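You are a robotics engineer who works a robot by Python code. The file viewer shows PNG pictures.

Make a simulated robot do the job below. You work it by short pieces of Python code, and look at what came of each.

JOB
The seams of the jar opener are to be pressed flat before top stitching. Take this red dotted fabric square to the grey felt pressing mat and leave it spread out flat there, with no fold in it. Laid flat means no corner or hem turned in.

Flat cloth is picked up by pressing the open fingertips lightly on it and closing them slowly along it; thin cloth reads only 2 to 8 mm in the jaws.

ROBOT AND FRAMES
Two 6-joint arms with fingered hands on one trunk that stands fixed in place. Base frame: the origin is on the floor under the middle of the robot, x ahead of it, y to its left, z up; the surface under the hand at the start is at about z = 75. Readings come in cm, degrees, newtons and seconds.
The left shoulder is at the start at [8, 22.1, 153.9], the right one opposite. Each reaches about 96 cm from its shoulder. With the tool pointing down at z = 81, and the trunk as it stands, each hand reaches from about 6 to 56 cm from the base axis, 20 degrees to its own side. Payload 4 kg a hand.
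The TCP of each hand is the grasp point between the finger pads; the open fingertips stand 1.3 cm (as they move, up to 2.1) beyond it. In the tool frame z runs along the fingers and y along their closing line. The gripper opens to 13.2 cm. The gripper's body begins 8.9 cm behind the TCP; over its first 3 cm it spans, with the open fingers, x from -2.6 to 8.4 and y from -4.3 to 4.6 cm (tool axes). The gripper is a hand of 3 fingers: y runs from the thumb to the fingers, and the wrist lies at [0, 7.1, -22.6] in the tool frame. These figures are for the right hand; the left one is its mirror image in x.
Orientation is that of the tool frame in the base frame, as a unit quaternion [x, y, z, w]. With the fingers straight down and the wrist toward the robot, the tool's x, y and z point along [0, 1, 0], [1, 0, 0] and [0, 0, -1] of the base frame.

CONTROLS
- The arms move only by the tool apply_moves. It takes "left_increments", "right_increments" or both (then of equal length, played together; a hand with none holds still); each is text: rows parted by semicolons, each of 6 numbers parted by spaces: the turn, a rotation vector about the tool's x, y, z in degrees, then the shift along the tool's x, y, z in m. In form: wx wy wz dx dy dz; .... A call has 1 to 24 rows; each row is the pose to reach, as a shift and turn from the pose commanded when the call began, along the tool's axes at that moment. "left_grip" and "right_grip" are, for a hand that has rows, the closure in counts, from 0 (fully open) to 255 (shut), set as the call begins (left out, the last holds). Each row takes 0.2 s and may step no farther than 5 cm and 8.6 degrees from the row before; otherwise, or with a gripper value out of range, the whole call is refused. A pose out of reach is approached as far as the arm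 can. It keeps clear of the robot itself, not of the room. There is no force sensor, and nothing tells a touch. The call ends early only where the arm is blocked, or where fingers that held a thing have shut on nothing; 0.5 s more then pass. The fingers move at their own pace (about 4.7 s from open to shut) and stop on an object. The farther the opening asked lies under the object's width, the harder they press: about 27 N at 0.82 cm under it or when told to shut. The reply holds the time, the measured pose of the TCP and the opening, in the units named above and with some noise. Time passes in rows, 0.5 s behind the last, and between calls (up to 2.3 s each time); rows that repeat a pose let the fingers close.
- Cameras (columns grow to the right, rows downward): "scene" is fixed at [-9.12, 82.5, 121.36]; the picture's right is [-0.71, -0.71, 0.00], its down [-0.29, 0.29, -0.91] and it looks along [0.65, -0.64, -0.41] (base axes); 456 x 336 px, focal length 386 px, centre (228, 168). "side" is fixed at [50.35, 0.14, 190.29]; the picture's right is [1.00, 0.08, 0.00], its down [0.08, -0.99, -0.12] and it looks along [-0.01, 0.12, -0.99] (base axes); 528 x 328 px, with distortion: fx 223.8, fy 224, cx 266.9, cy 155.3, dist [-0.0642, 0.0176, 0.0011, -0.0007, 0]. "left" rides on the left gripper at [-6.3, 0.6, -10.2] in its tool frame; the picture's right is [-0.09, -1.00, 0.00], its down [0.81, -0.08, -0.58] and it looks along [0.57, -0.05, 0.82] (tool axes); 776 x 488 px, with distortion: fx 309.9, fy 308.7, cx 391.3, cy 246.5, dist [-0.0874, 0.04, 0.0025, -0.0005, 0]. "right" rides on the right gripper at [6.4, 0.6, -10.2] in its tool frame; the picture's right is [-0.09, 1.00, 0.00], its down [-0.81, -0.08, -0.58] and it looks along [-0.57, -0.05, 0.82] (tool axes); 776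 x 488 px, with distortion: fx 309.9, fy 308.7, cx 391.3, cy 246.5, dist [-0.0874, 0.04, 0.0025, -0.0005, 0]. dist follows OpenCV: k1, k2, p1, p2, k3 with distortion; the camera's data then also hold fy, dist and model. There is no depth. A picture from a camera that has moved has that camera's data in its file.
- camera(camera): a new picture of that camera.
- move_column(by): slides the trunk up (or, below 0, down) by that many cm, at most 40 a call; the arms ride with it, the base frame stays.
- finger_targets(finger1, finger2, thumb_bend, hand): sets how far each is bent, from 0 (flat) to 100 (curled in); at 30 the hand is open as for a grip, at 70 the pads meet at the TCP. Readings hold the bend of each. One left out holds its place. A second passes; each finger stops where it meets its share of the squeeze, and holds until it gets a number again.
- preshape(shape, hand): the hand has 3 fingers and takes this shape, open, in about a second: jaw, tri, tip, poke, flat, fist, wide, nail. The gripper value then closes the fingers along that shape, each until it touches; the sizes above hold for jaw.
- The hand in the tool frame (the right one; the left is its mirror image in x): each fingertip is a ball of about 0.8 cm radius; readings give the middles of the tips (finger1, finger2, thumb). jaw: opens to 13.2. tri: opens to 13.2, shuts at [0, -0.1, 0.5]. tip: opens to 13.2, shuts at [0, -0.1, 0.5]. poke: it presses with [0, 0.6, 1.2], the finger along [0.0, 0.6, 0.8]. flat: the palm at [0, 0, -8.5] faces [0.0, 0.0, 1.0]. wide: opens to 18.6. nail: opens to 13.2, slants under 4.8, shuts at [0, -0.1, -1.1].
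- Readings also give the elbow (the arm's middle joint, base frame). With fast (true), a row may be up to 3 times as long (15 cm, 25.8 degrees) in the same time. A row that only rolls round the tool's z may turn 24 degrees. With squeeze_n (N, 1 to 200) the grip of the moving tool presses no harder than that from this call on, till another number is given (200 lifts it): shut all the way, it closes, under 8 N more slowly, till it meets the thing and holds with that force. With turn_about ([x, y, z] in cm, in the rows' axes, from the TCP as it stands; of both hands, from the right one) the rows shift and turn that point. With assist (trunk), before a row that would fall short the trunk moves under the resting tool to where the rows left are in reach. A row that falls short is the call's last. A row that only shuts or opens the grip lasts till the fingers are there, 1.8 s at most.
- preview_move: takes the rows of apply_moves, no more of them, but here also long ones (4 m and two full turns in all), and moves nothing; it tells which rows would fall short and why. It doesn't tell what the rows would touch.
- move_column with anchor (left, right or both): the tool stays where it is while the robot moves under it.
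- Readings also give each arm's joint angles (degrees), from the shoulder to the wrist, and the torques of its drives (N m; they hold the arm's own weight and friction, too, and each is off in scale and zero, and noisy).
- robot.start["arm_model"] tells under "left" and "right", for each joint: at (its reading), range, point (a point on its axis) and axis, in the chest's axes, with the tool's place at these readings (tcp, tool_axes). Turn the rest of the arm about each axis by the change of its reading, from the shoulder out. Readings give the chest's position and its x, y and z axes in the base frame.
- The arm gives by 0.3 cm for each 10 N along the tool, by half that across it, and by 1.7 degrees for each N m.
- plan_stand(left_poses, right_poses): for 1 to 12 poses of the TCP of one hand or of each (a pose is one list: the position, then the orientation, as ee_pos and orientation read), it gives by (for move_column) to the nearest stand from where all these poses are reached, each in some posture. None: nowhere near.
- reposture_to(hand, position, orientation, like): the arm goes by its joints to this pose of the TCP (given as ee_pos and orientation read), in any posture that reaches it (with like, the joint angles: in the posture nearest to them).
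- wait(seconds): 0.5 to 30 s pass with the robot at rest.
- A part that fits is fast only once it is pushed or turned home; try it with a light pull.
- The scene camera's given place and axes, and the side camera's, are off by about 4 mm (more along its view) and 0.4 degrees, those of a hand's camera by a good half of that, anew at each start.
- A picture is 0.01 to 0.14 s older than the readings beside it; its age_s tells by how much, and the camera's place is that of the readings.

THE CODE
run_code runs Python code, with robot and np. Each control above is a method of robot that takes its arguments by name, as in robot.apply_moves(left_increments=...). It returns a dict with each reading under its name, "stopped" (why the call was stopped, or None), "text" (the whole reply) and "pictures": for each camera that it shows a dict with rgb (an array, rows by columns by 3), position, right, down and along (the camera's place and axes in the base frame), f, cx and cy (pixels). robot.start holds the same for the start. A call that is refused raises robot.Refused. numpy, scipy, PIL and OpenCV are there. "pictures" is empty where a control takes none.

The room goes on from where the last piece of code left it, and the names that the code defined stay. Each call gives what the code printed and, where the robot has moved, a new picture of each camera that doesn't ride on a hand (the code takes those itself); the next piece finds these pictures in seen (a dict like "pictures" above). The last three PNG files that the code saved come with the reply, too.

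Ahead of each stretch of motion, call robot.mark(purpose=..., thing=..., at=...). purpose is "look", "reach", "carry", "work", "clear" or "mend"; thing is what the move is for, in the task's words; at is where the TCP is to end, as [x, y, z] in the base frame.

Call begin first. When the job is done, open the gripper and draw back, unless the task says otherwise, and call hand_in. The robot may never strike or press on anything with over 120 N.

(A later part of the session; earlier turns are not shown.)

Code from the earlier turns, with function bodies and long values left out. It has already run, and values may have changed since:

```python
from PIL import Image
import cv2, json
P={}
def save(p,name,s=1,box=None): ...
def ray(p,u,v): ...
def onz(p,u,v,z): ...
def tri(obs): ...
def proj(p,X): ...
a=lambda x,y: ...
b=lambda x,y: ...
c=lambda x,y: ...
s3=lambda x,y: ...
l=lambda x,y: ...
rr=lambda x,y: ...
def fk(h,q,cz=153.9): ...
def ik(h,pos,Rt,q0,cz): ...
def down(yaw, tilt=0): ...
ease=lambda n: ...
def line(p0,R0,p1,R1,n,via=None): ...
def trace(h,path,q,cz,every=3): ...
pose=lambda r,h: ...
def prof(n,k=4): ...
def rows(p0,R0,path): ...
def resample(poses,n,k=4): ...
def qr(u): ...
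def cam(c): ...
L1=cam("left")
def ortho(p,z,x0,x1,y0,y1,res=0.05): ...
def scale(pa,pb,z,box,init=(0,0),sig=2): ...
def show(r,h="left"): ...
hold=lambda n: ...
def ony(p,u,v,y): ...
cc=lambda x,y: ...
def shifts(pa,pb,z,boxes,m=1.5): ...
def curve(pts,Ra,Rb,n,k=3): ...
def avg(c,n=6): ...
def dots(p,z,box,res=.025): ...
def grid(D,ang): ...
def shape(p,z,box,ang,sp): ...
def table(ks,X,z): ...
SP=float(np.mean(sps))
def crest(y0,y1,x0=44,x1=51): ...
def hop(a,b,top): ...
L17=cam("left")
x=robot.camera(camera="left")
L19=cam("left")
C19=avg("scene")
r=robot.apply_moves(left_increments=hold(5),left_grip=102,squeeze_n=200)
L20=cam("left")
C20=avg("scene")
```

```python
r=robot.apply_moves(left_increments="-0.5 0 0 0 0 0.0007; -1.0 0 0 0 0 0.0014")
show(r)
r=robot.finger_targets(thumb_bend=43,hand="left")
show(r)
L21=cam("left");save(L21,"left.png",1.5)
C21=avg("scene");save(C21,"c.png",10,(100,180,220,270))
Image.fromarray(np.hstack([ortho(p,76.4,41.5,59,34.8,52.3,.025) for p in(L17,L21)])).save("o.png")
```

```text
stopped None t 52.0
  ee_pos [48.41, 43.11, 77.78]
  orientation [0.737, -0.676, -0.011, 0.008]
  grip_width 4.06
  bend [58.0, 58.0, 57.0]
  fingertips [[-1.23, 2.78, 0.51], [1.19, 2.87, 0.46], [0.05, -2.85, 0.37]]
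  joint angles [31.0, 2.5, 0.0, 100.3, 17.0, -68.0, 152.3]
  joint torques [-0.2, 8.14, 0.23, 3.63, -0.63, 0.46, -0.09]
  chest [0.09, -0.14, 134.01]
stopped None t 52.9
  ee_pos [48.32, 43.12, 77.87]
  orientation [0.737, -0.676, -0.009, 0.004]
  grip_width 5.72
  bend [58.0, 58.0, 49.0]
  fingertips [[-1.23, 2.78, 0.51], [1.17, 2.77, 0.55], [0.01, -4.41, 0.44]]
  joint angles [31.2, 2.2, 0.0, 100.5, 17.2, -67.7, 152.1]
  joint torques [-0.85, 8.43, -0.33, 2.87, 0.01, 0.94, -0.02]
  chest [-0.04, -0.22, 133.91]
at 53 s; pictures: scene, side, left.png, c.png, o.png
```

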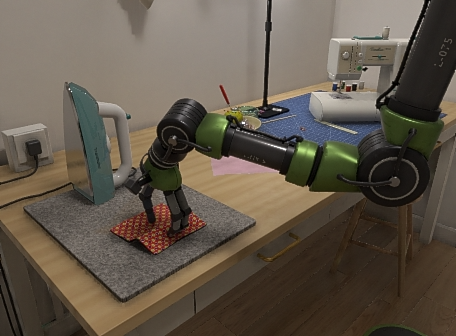

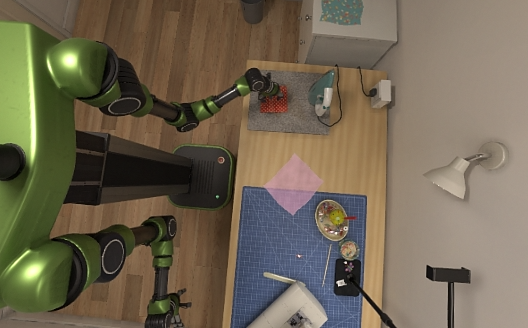

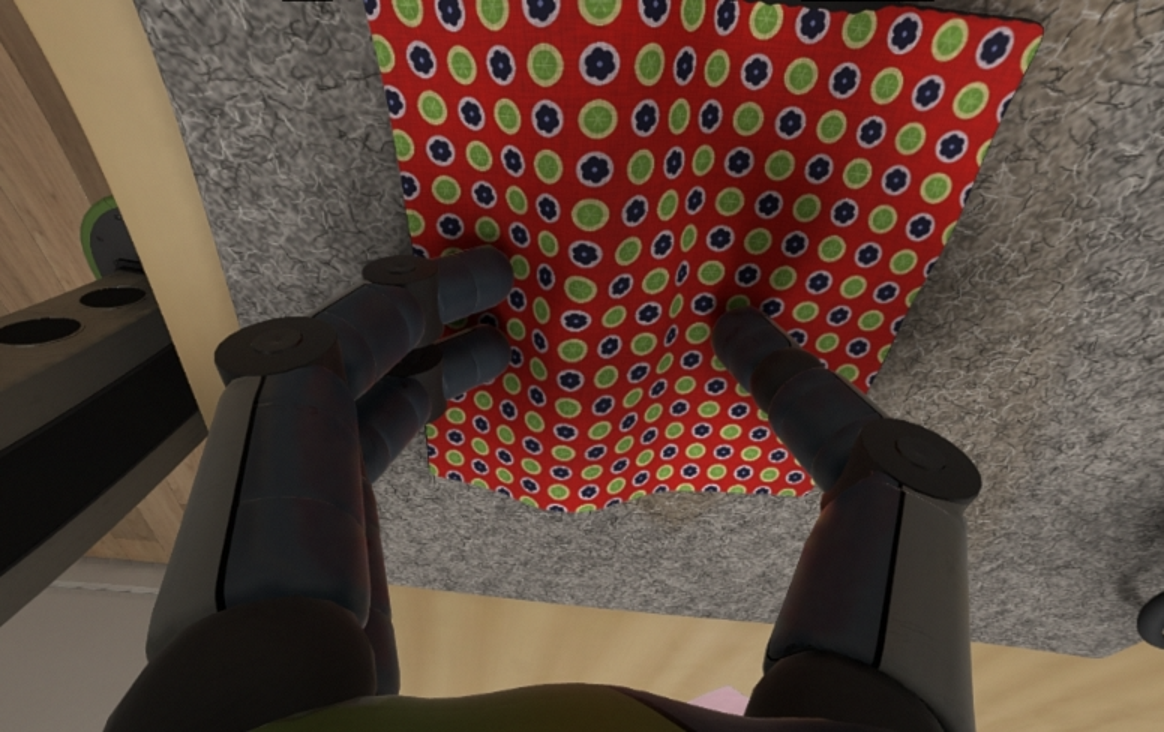

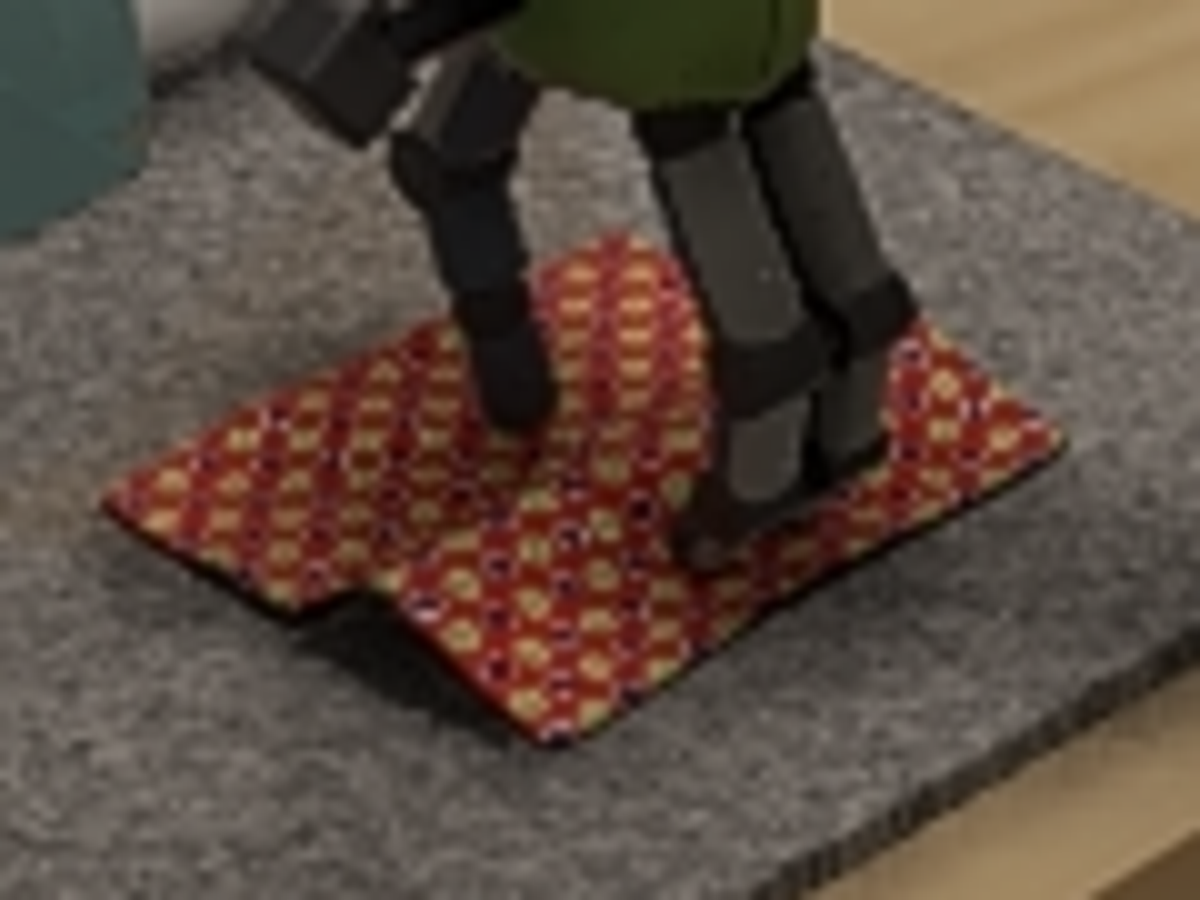

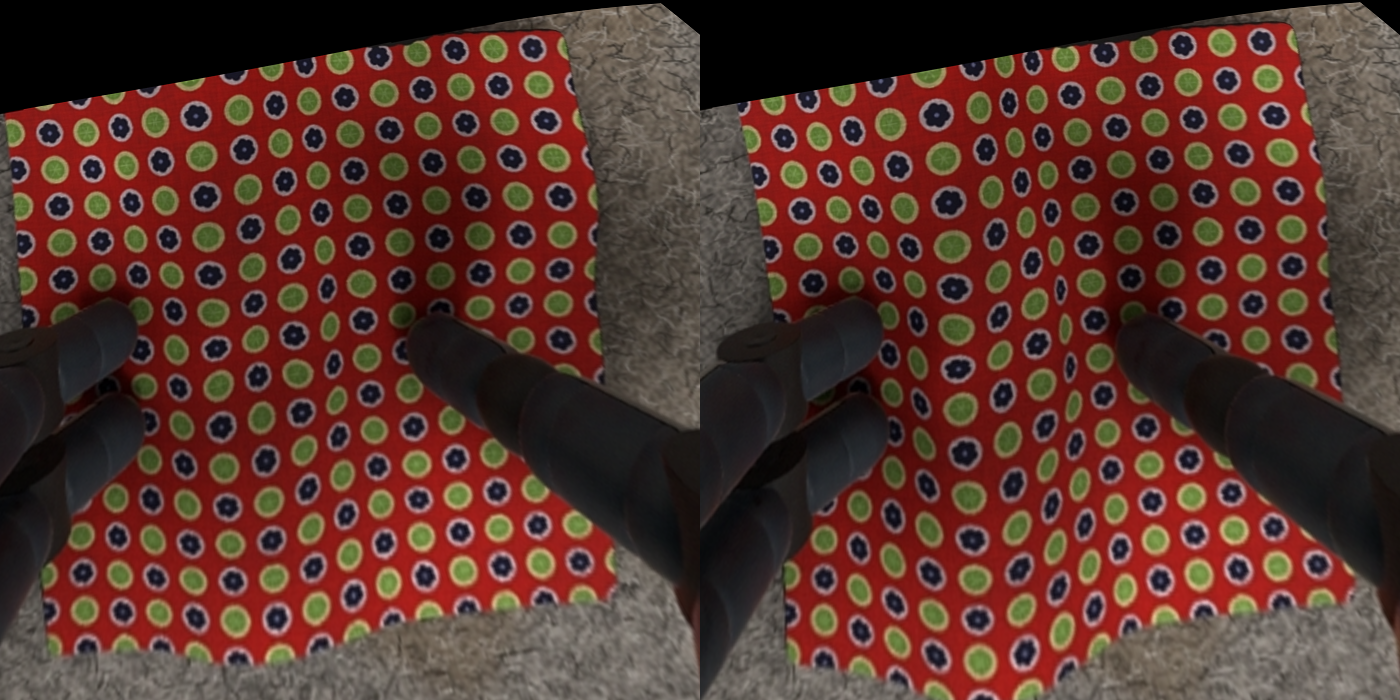

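```python
r=robot.finger_targets(thumb_bend=41,hand="left")
show(r)
L22=cam("left");save(L22,"left.png",1.5)
C22=avg("scene");save(C22,"c.png",10,(100,180,220,270))
Image.fromarray(np.hstack([ortho(p,76.4,41.5,59,34.8,52.3,.025) for p in(L17,L22)])).save("o.png")
```

```text
stopped None t 53.8
  ee_pos [48.33, 43.12, 77.89]
  orientation [0.738, -0.675, -0.009, 0.004]
  grip_width 6.11
  bend [58.0, 58.0, 44.0]
  fingertips [[-1.23, 2.78, 0.51], [1.17, 2.77, 0.55], [0.05, -4.83, 0.52]]
  joint angles [31.2, 2.2, 0.0, 100.5, 17.2, -67.6, 152.1]
  joint torques [-0.6, 8.07, -0.16, 3.43, -0.07, 0.89, -0.06]
  chest [-0.05, -0.22, 133.91]
at 54 s; pictures: scene, side, left.png, c.png, o.png
```

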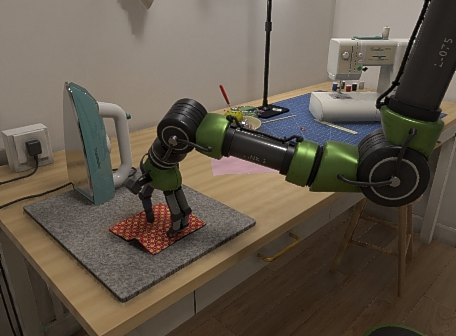

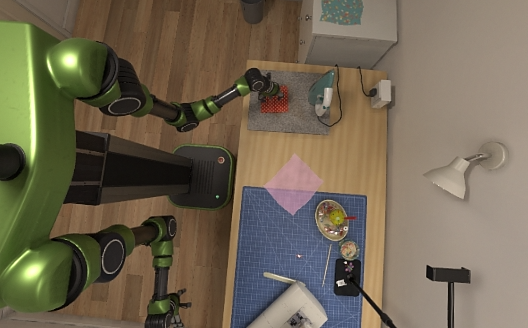

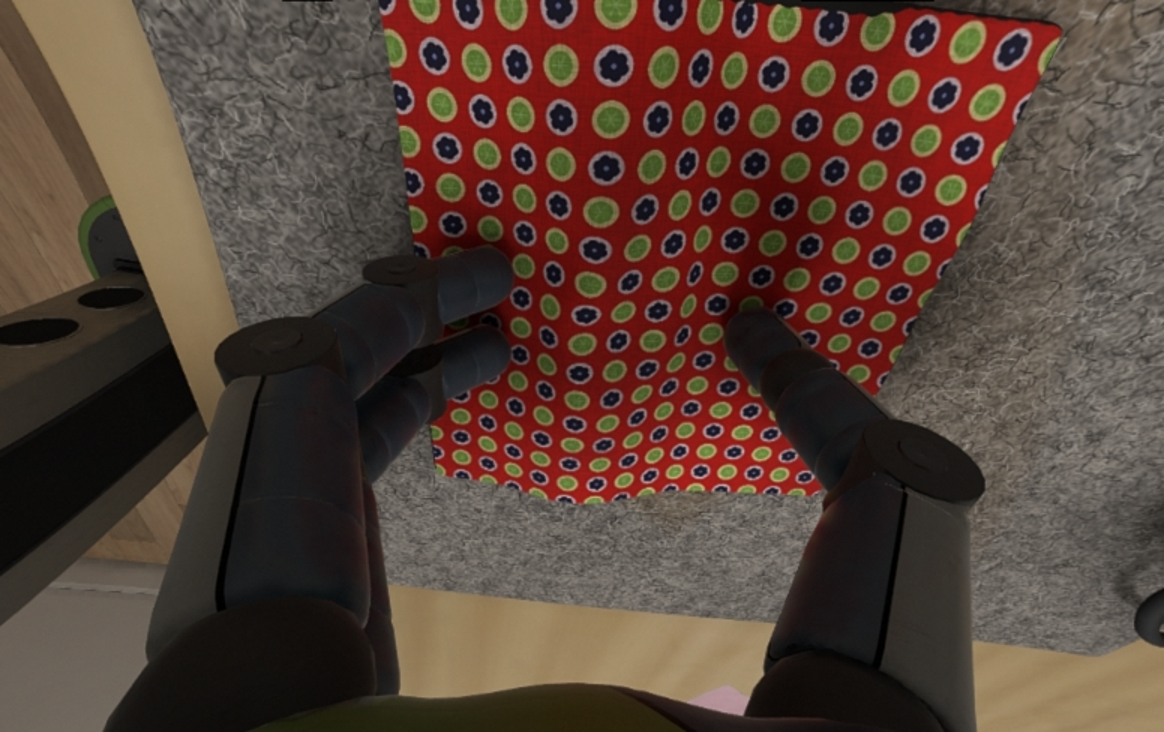

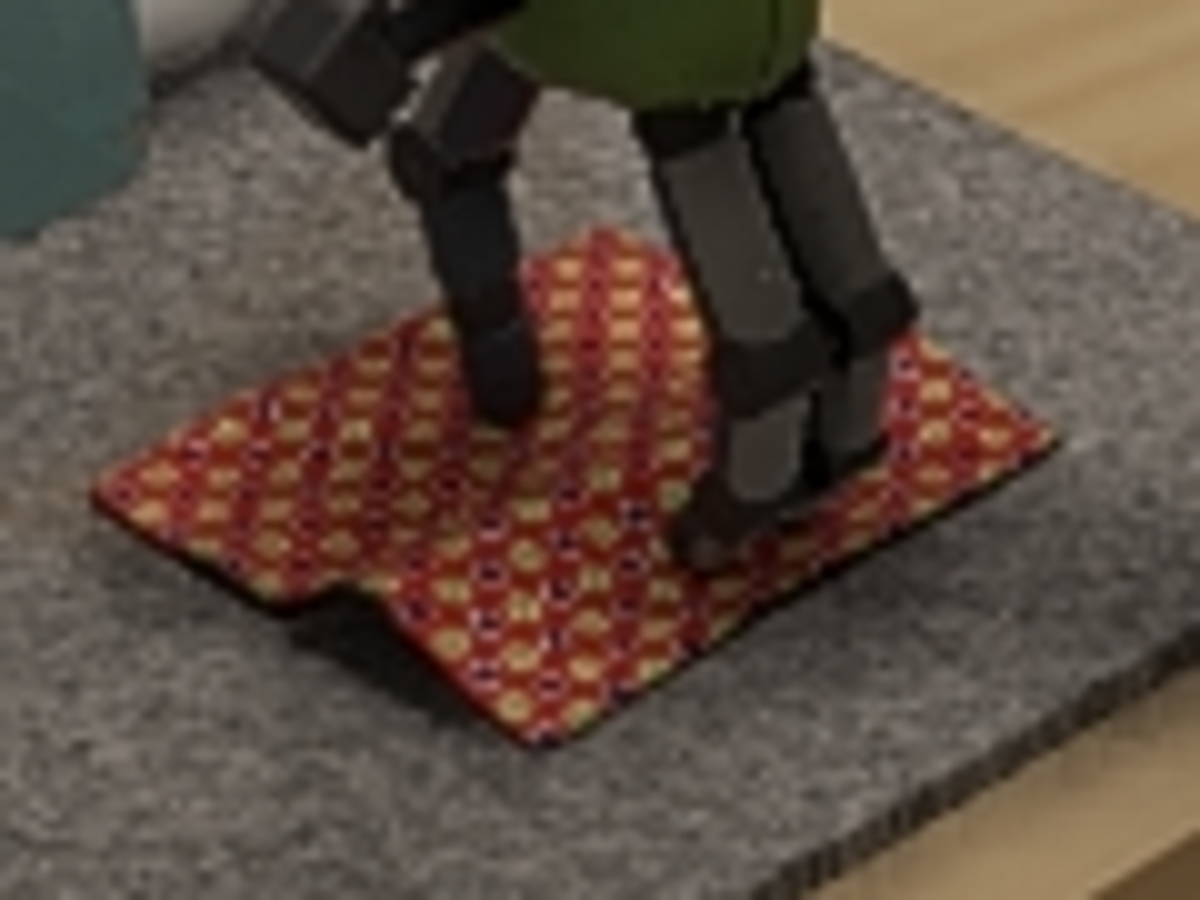

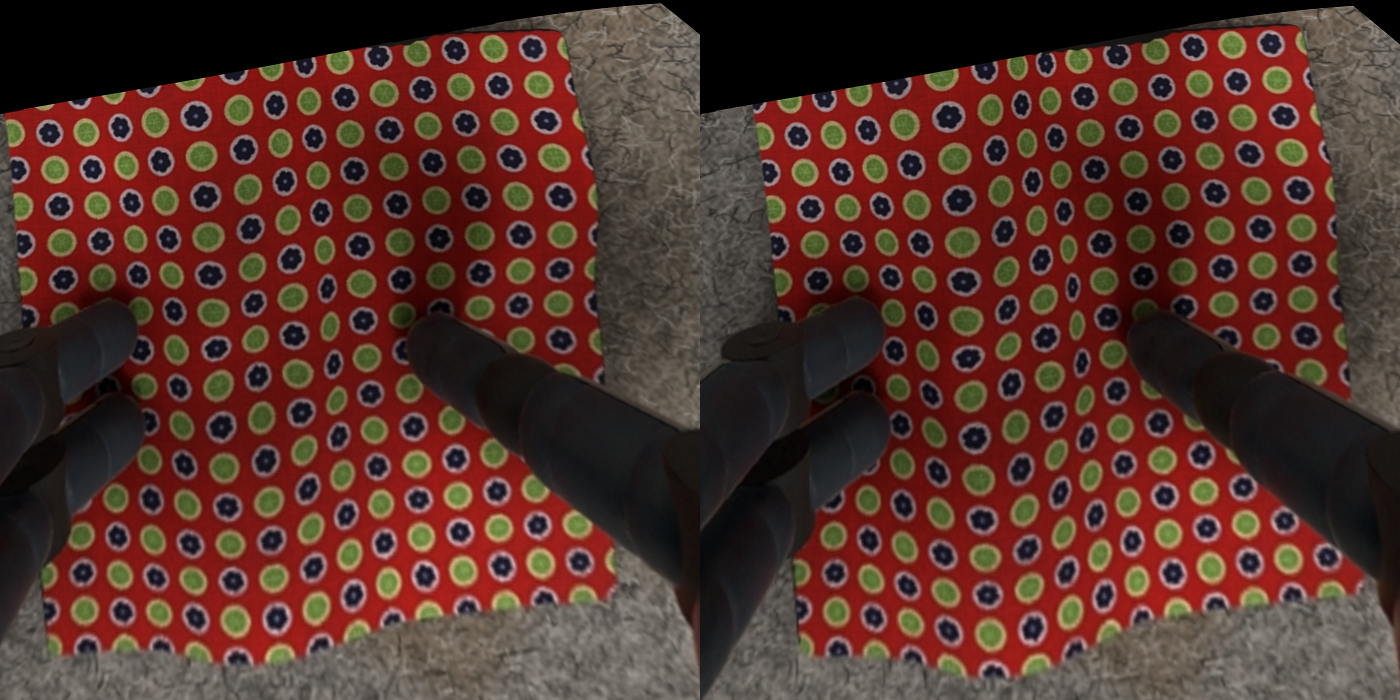

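```python
r=robot.finger_targets(thumb_bend=33,hand="left")
show(r)
L23=cam("left");save(L23,"left.png",1.5)
C23=avg("scene");save(C23,"c.png",10,(100,180,220,270))
Image.fromarray(np.hstack([ortho(p,76.4,41.5,59,34.8,52.3,.025) for p in(L17,L23)])).save("o.png")
```

```text
stopped None t 54.7
  ee_pos [48.32, 43.11, 77.92]
  orientation [0.738, -0.675, -0.008, 0.004]
  grip_width 7.42
  bend [59.0, 58.0, 35.0]
  fingertips [[-1.23, 2.78, 0.51], [1.24, 2.76, 0.46], [0.03, -6.16, 0.62]]
  joint angles [31.3, 2.1, 0.0, 100.7, 17.3, -67.5, 152.0]
  joint torques [-1.4, 7.81, 0.05, 3.18, -0.14, 0.9, -0.07]
  chest [-0.07, -0.22, 133.91]
at 55 s; pictures: scene, side, left.png, c.png, o.png
```

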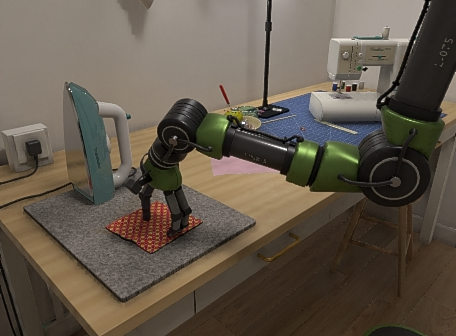

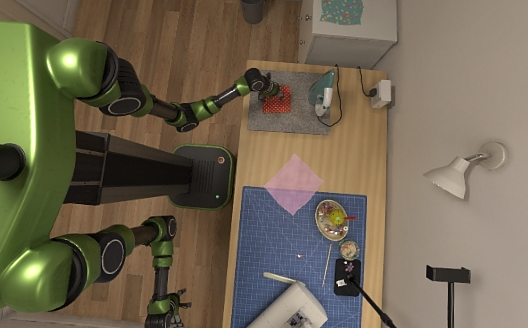

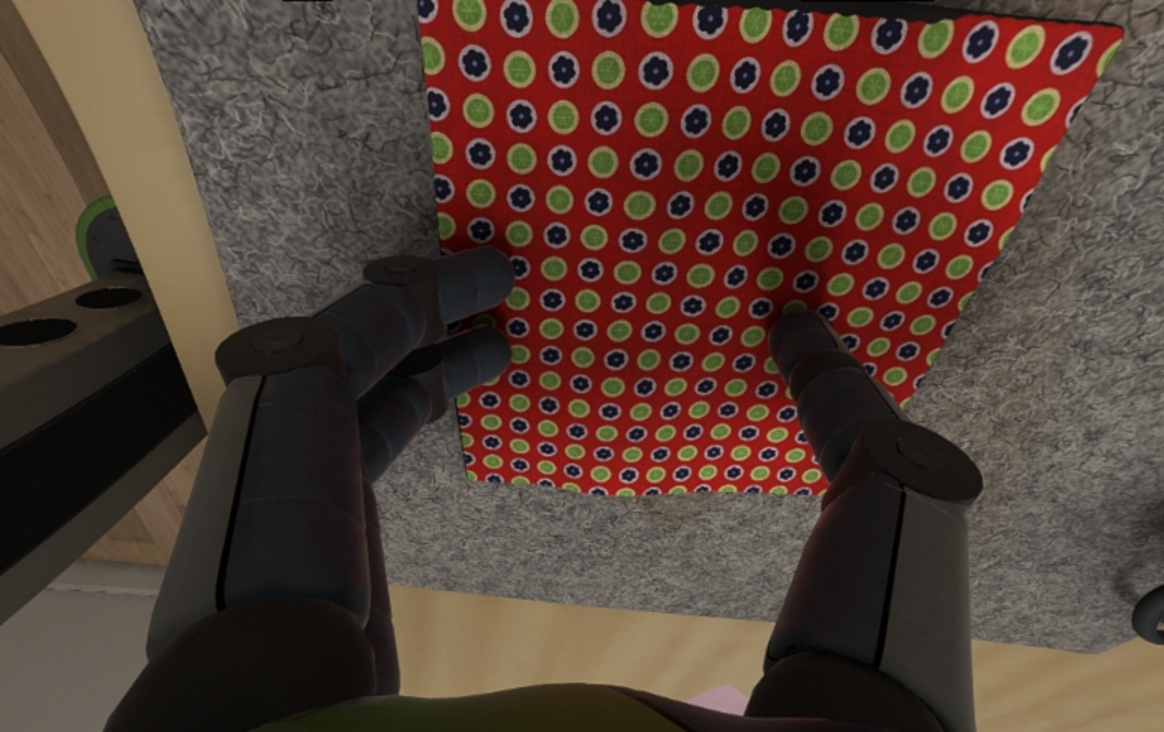

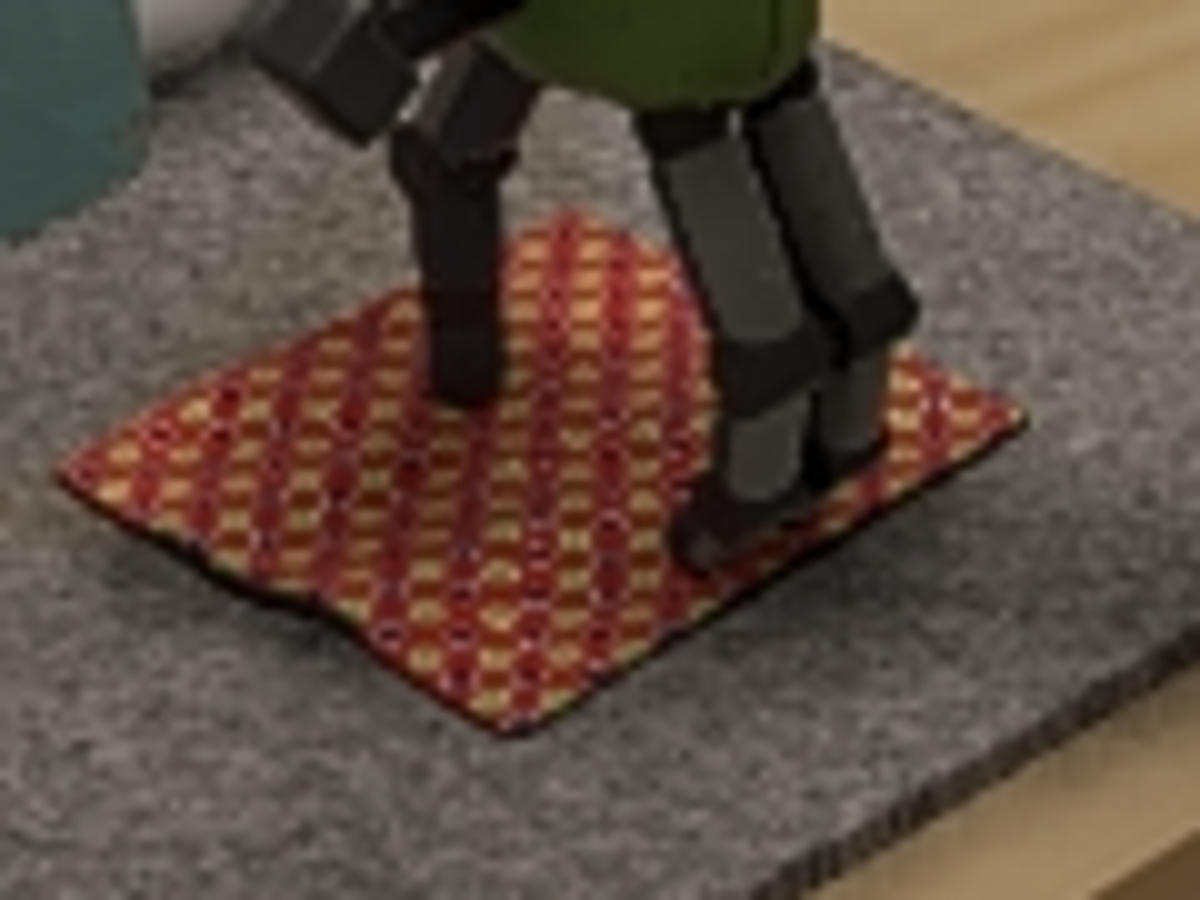

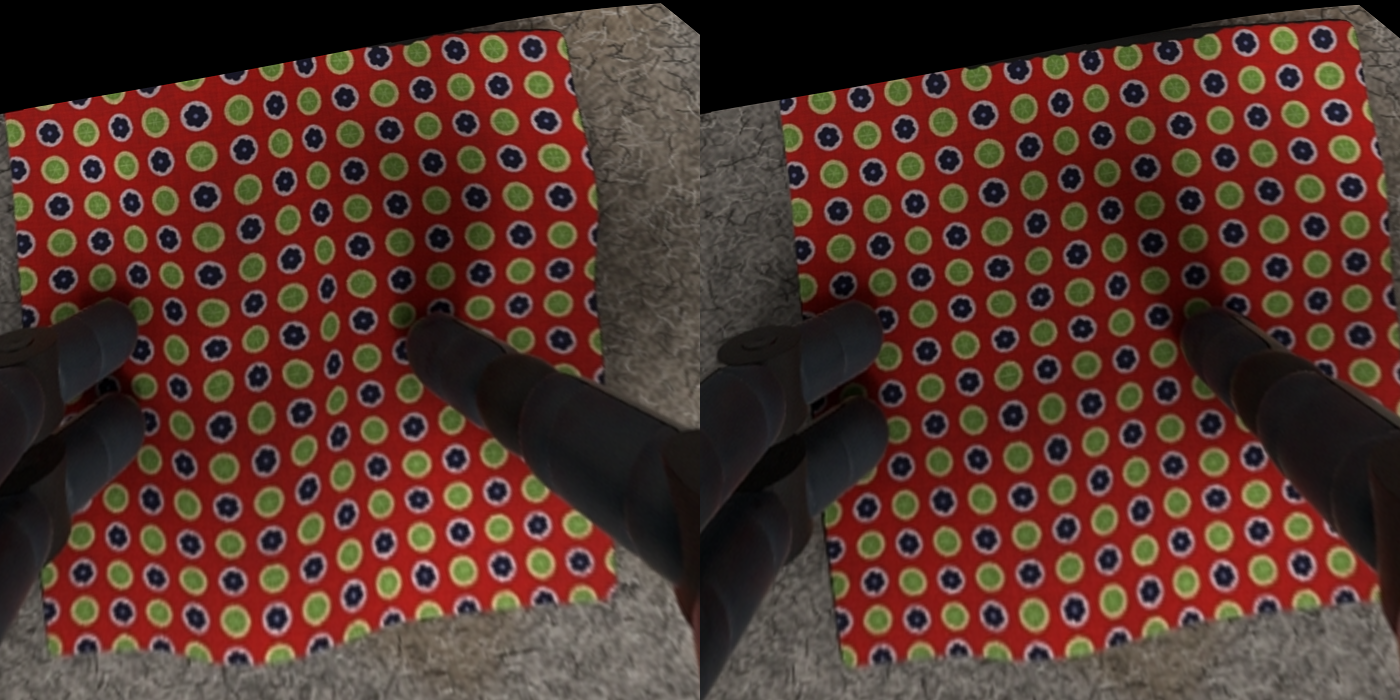

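```python
p0,R0=pose(r,"left")
robot.mark(purpose="clear",thing="red dotted fabric square",at=[45,43,100])
path=line(p0,R0,p0+[0,0,6],R0,6)
r=robot.apply_moves(left_increments=rows(p0,R0,path))
show(r)
L24=cam("left");save(L24,"left.png",1.5)
C24=avg("scene");save(C24,"c.png",10,(95,180,215,270))
Image.fromarray(np.hstack([ortho(p,76.4,42.5,60.5,34.5,52.5,.025) for p in(L23,L24)])).save("o.png")
table(*shape(L24,76.45,(41,62,33,53),6,SP),76.45)
```

```text
max step 1.44 0.0
stopped None t 56.3
  ee_pos [48.53, 43.2, 83.41]
  orientation [0.737, -0.676, -0.013, 0.01]
  grip_width 8.27
  bend [59.0, 58.0, 33.0]
  fingertips [[-1.23, 2.78, 0.51], [1.24, 2.76, 0.46], [-0.02, -6.97, 0.37]]
  joint angles [31.0, 4.2, 0.0, 107.9, 16.0, -77.2, 155.2]
  joint torques [1.0, 10.52, 0.21, 5.77, -0.27, 0.45, 0.06]
  chest [0.13, -0.06, 133.89]
        45   47   47   48   49   50   51   52   53   54   55   56   57   58
 50.6    2    3    4    5    .    .    .    .    .    .    .   -4   -4   -4
 49.8   -1    0    2    4    5    7    3   -0   -2   -2   -2   -3   -3   -2
 48.9   -2   -1    1    4    6    7    4    1   -1   -0   -0   -1   -1   -1
 48.0   -2   -2    2    5    8    8    4    1   -0    1    1    0    1    1
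 47.0    2    0    3    8    8    7    4    1   -1    1    1    1    2    3
 46.1    7    7    6    7    7    6    4    0   -1    0    1    2    2    3
 45.2    5    5    3    5    6    5    3    0   -1   -0    1    2    2    2
 44.2    4    3    3    4    5    3    2    0   -2   -0    1    1    1    0
 43.3    .    2    2    4    4    3    2    0   -2   -1    0    1    0   -0
 42.4    .    1    1    3    5    3    3   -0   -2   -1   -1   -1   -1   -0
 41.3   -0    0    1    3    5    5    2   -1   -2   -2   -2   -2   -2    .
 40.3   -1   -0    2    4    6    5    2   -1   -2   -2   -2   -2    .    .
 39.4   -1    0    2    4    5    5    3   -0   -2   -3   -2   -2   -2    .
 38.5    .    0    2    4    5    5    3    0   -2   -3   -3   -2   -2    .
 37.6   -1    0    2    4    5    5    3    1   -1   -2   -2   -2   -2   -2
at 56 s; pictures: scene, side, left.png, c.png, o.png
```

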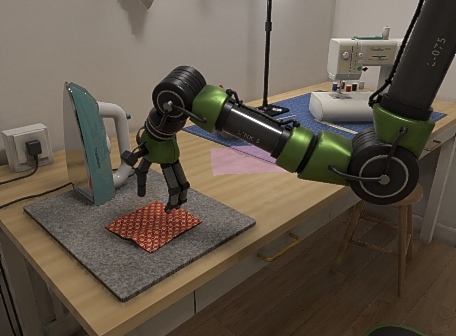

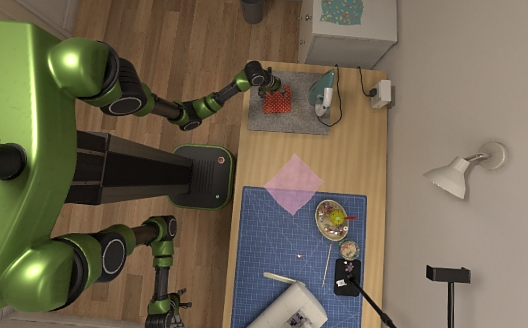

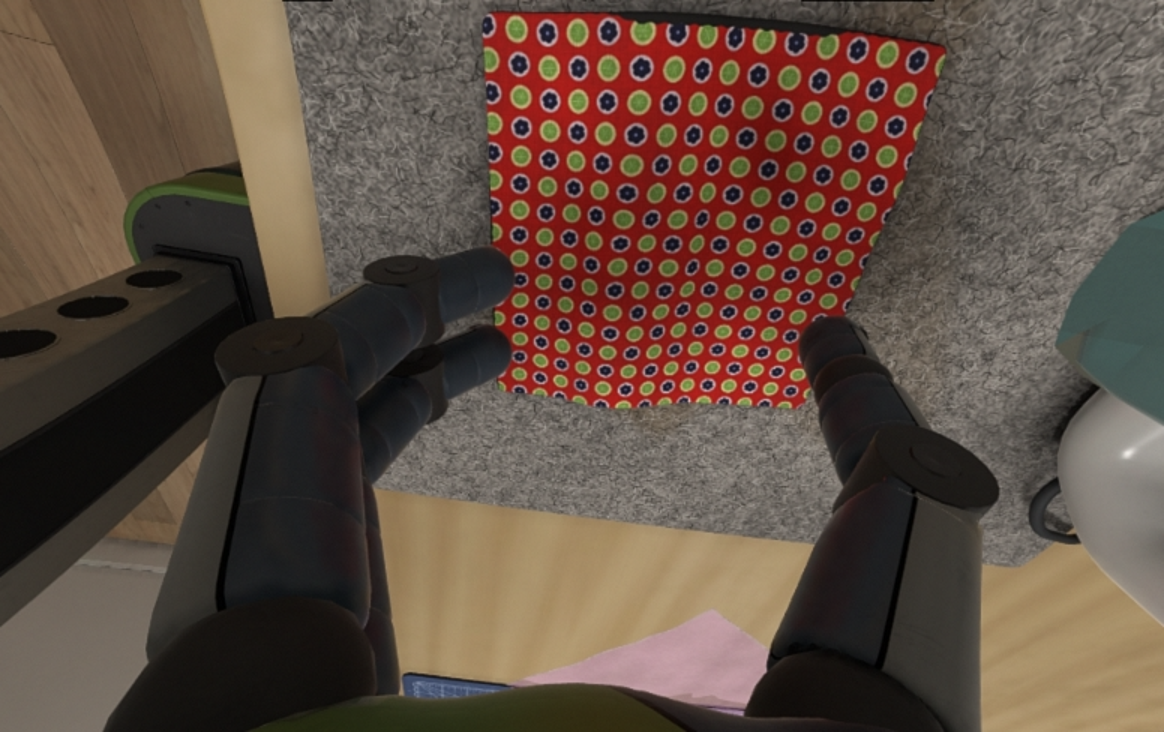

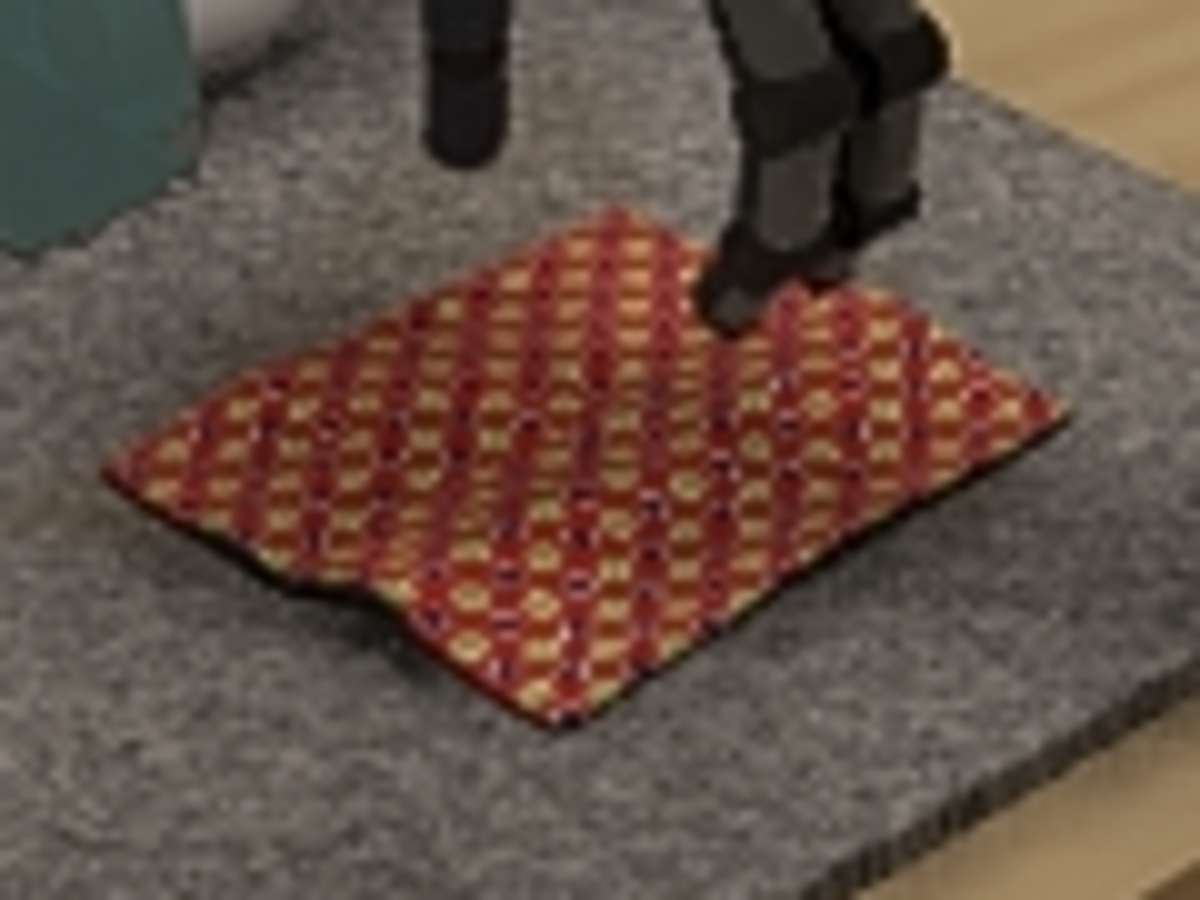

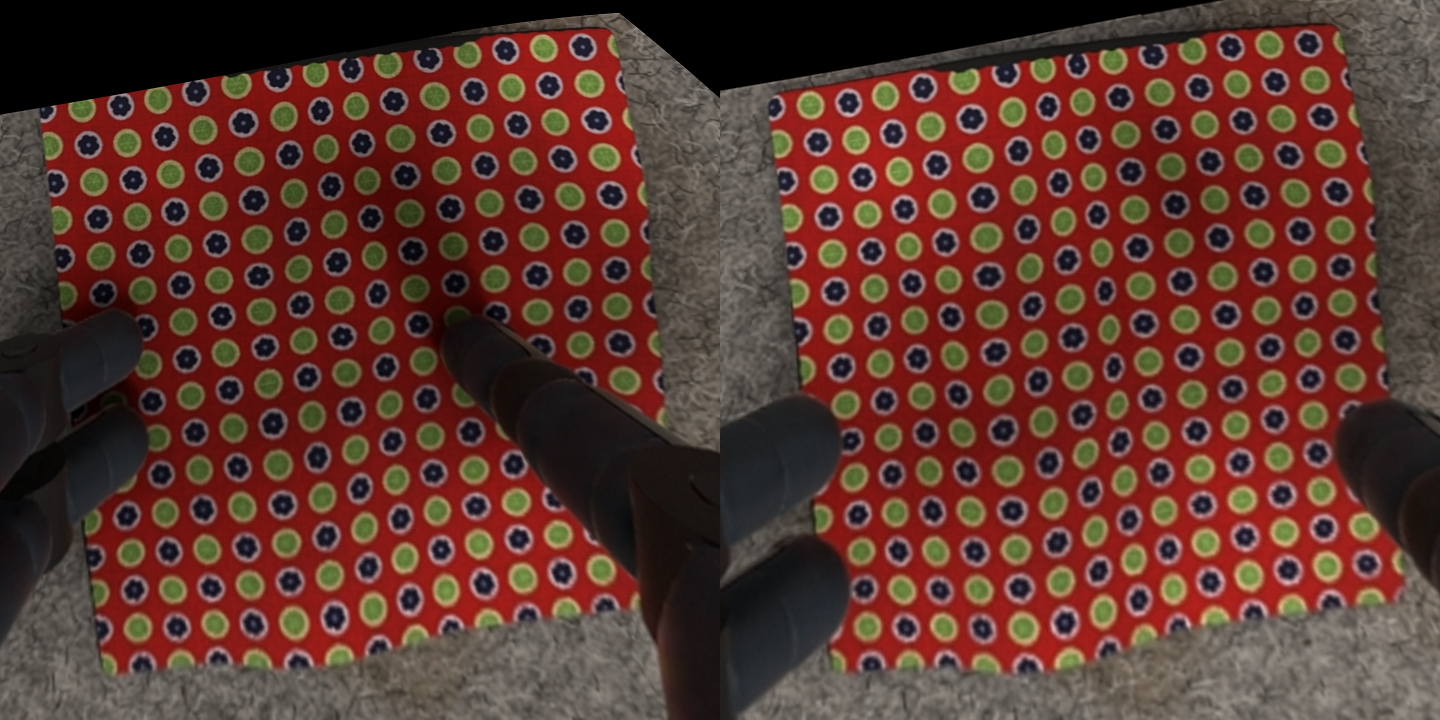

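```python
p0,R0=pose(r,"left")
end=np.array([43,40,99.])
robot.mark(purpose="clear",thing="red dotted fabric square",at=end.tolist())
path=line(p0,R0,end,down(178,3),12)
rw=rows(p0,R0,path)
pv=robot.preview_move(left_increments=rw)["text"];print(pv)
assert "every row is in reach" in pv
r=robot.apply_moves(left_increments=rw,left_grip=0)
show(r)
L25=cam("left");save(L25,"left.png",1.5)
C25=avg("scene");S25=avg("side")
Image.fromarray(np.hstack([np.asarray(P["scene"]["rgb"]),C25["rgb"].astype(np.uint8)])).resize((1824,672),Image.BICUBIC).save("c.png")
save(S25,"s.png",4,(220,40,420,328))
def area(p,z,box,res=.04):
    O=ortho(p,z,*box,res).astype(float);m=((O[:,:,1]+O[:,:,2]+6)/(O[:,:,0]+6)<0.9).astype(np.uint8)
    m=cv2.morphologyEx(m,cv2.MORPH_CLOSE,cv2.getStructuringElement(cv2.MORPH_ELLIPSE,(41,41)))
    cn=max(cv2.findContours(m,cv2.RETR_EXTERNAL,cv2.CHAIN_APPROX_NONE)[0],key=cv2.contourArea)
    rc=cv2.minAreaRect(cn);bp=cv2.boxPoints(rc)
    return round(cv2.contourArea(cn)*res*res,1),np.array(rc[1])*res,np.c_[box[0]+bp[:,0]*res,box[3]-bp[:,1]*res].round(1).tolist()
print("before",area(L1,75.45,(49,68.3,-43,-22)));print("after",area(L25,76.5,(40,64,32,55)))
```

```text
max step 2.09 1.05
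every row is in reach
left fingertips at the last pose, as now bent (base frame): [[40.4, 41.3, 98.3], [40.3, 38.9, 98.3], [50.0, 39.8, 99.0]]
stopped None t 59.0
  ee_pos [43.03, 40.04, 99.03]
  orientation [-0.696, 0.718, -0.018, 0.018]
  grip_width 13.18
  bend [29.0, 30.0, 30.0]
  fingertips [[-1.22, 7.32, 0.46], [1.08, 7.42, 0.45], [-0.02, -7.52, 0.45]]
  joint angles [34.2, 5.9, 0.0, 134.9, 24.2, -102.5, 157.6]
  joint torques [0.92, 9.18, 0.26, 3.9, -0.14, 0.55, 0.04]
  chest [0.14, -0.06, 133.89]
before (203.5, array([14.62, 14.7 ]), [[52.0, -39.5], [53.0, -24.799999237060547], [67.5999984741211, -25.700000762939453], [66.5999984741211, -40.400001525878906]])
after (187.4, array([13.56, 15.18]), [[43.900001525878906, 49.099998474121094], [59.0, 50.20000076293945], [60.0, 36.70000076293945], [44.900001525878906, 35.599998474121094]])
at 59 s; pictures: scene, side, left.png, c.png, s.png
```

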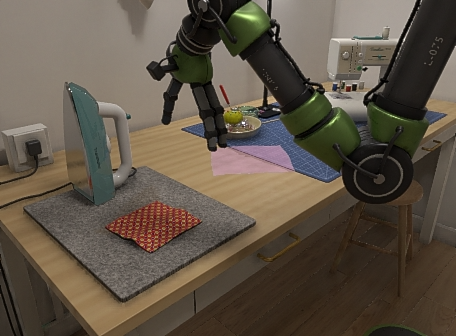

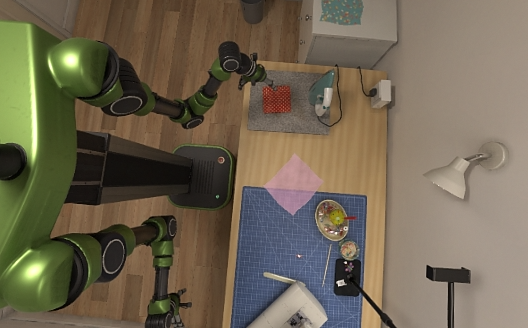

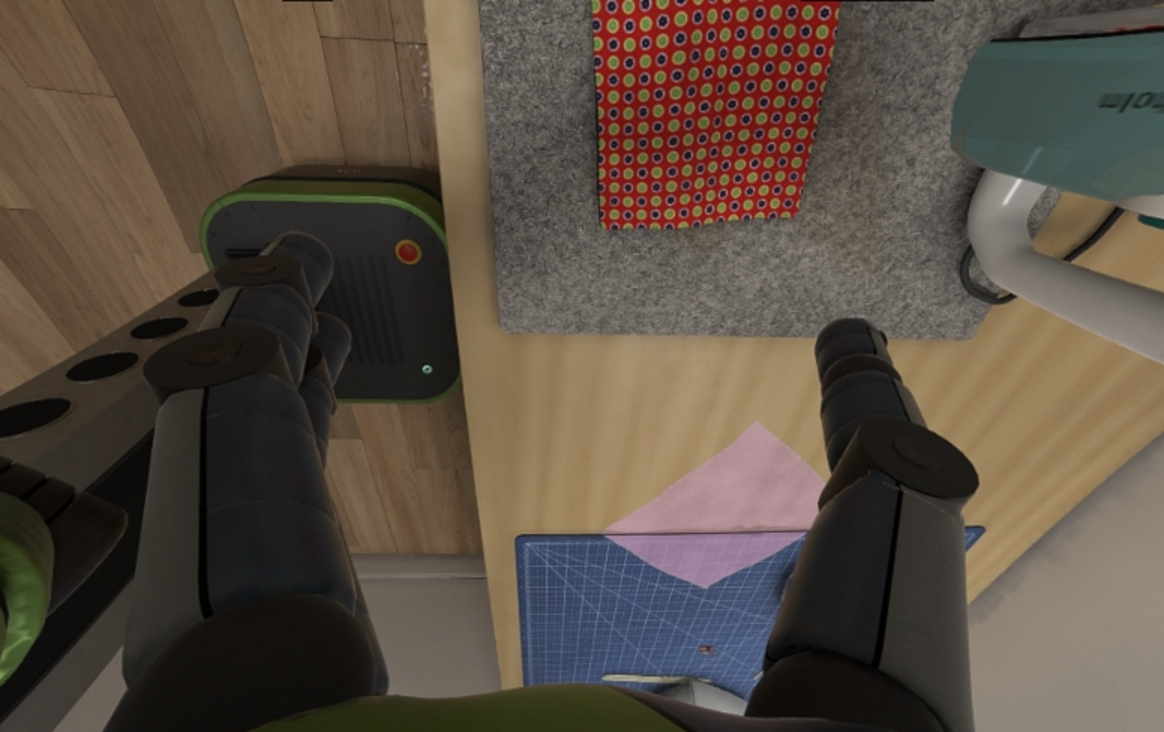

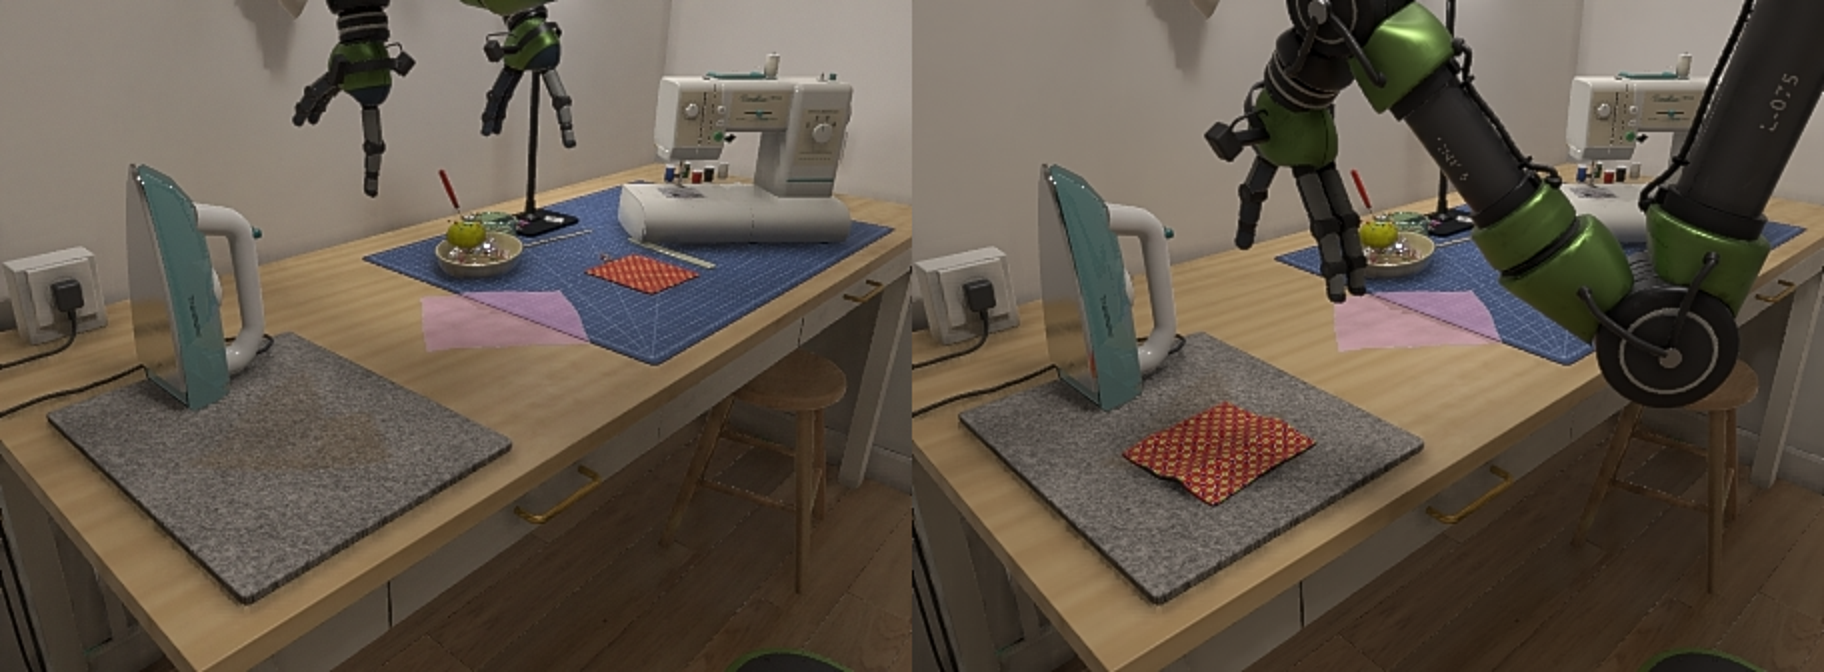

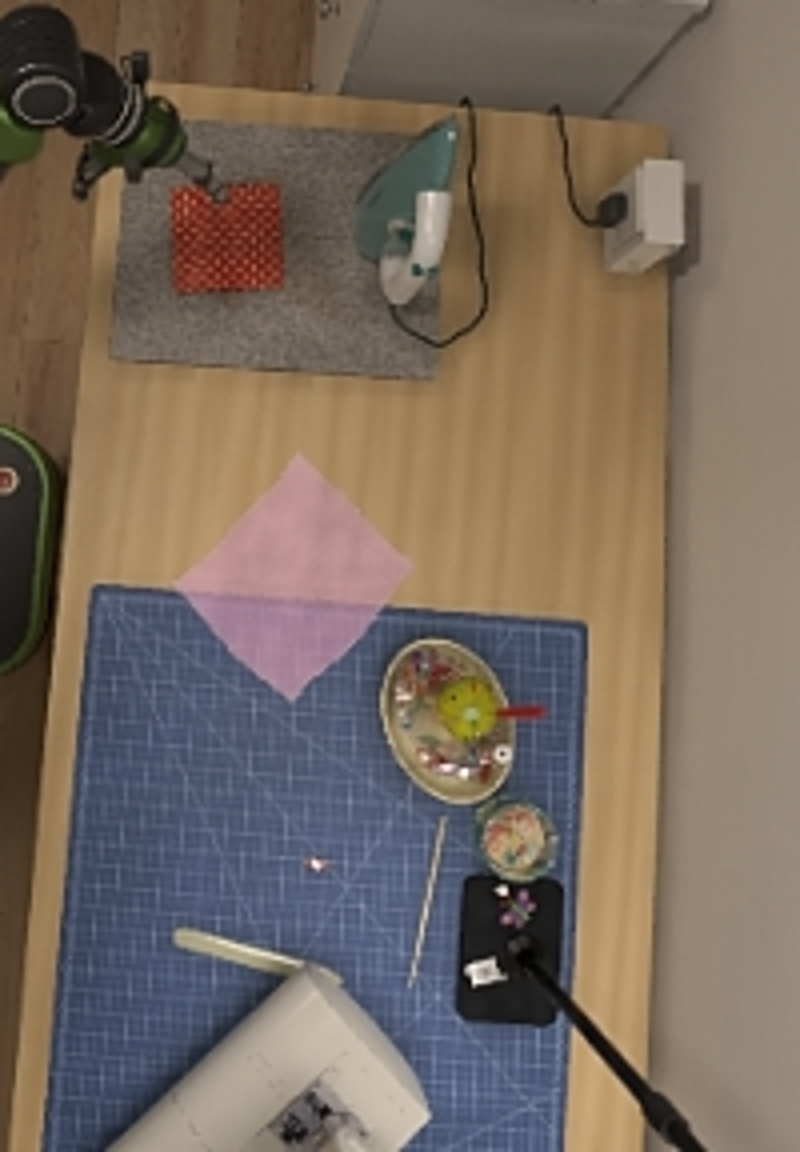

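```python
print("scene",area(C25,76.3,(40,64,32,55)));print("hand, just after lift",area(L24,76.45,(40,64,32,55)))
save(C25,"c.png",10,(95,185,215,270))
```

```text
scene (212.3, array([15.7 , 15.18]), [[43.79999923706055, 51.0], [58.900001525878906, 52.599998474121094], [60.5, 36.900001525878906], [45.400001525878906, 35.400001525878906]])
hand, just after lift (207.0, array([16.16, 14.82]), [[43.400001525878906, 51.20000076293945], [58.099998474121094, 53.0], [60.099998474121094, 36.900001525878906], [45.400001525878906, 35.099998474121094]])
at 59 s; pictures: c.png
```

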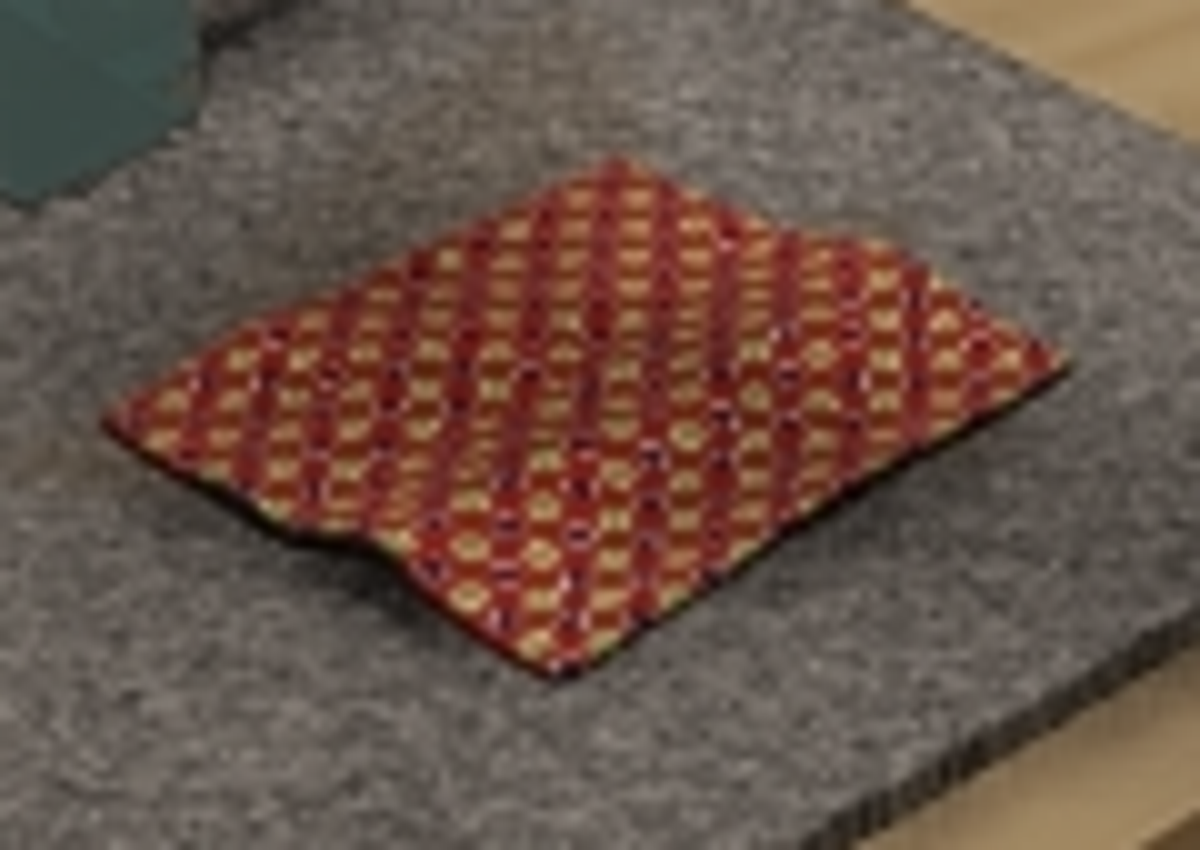

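Request:
hand_in()

```text
Handed in.
```

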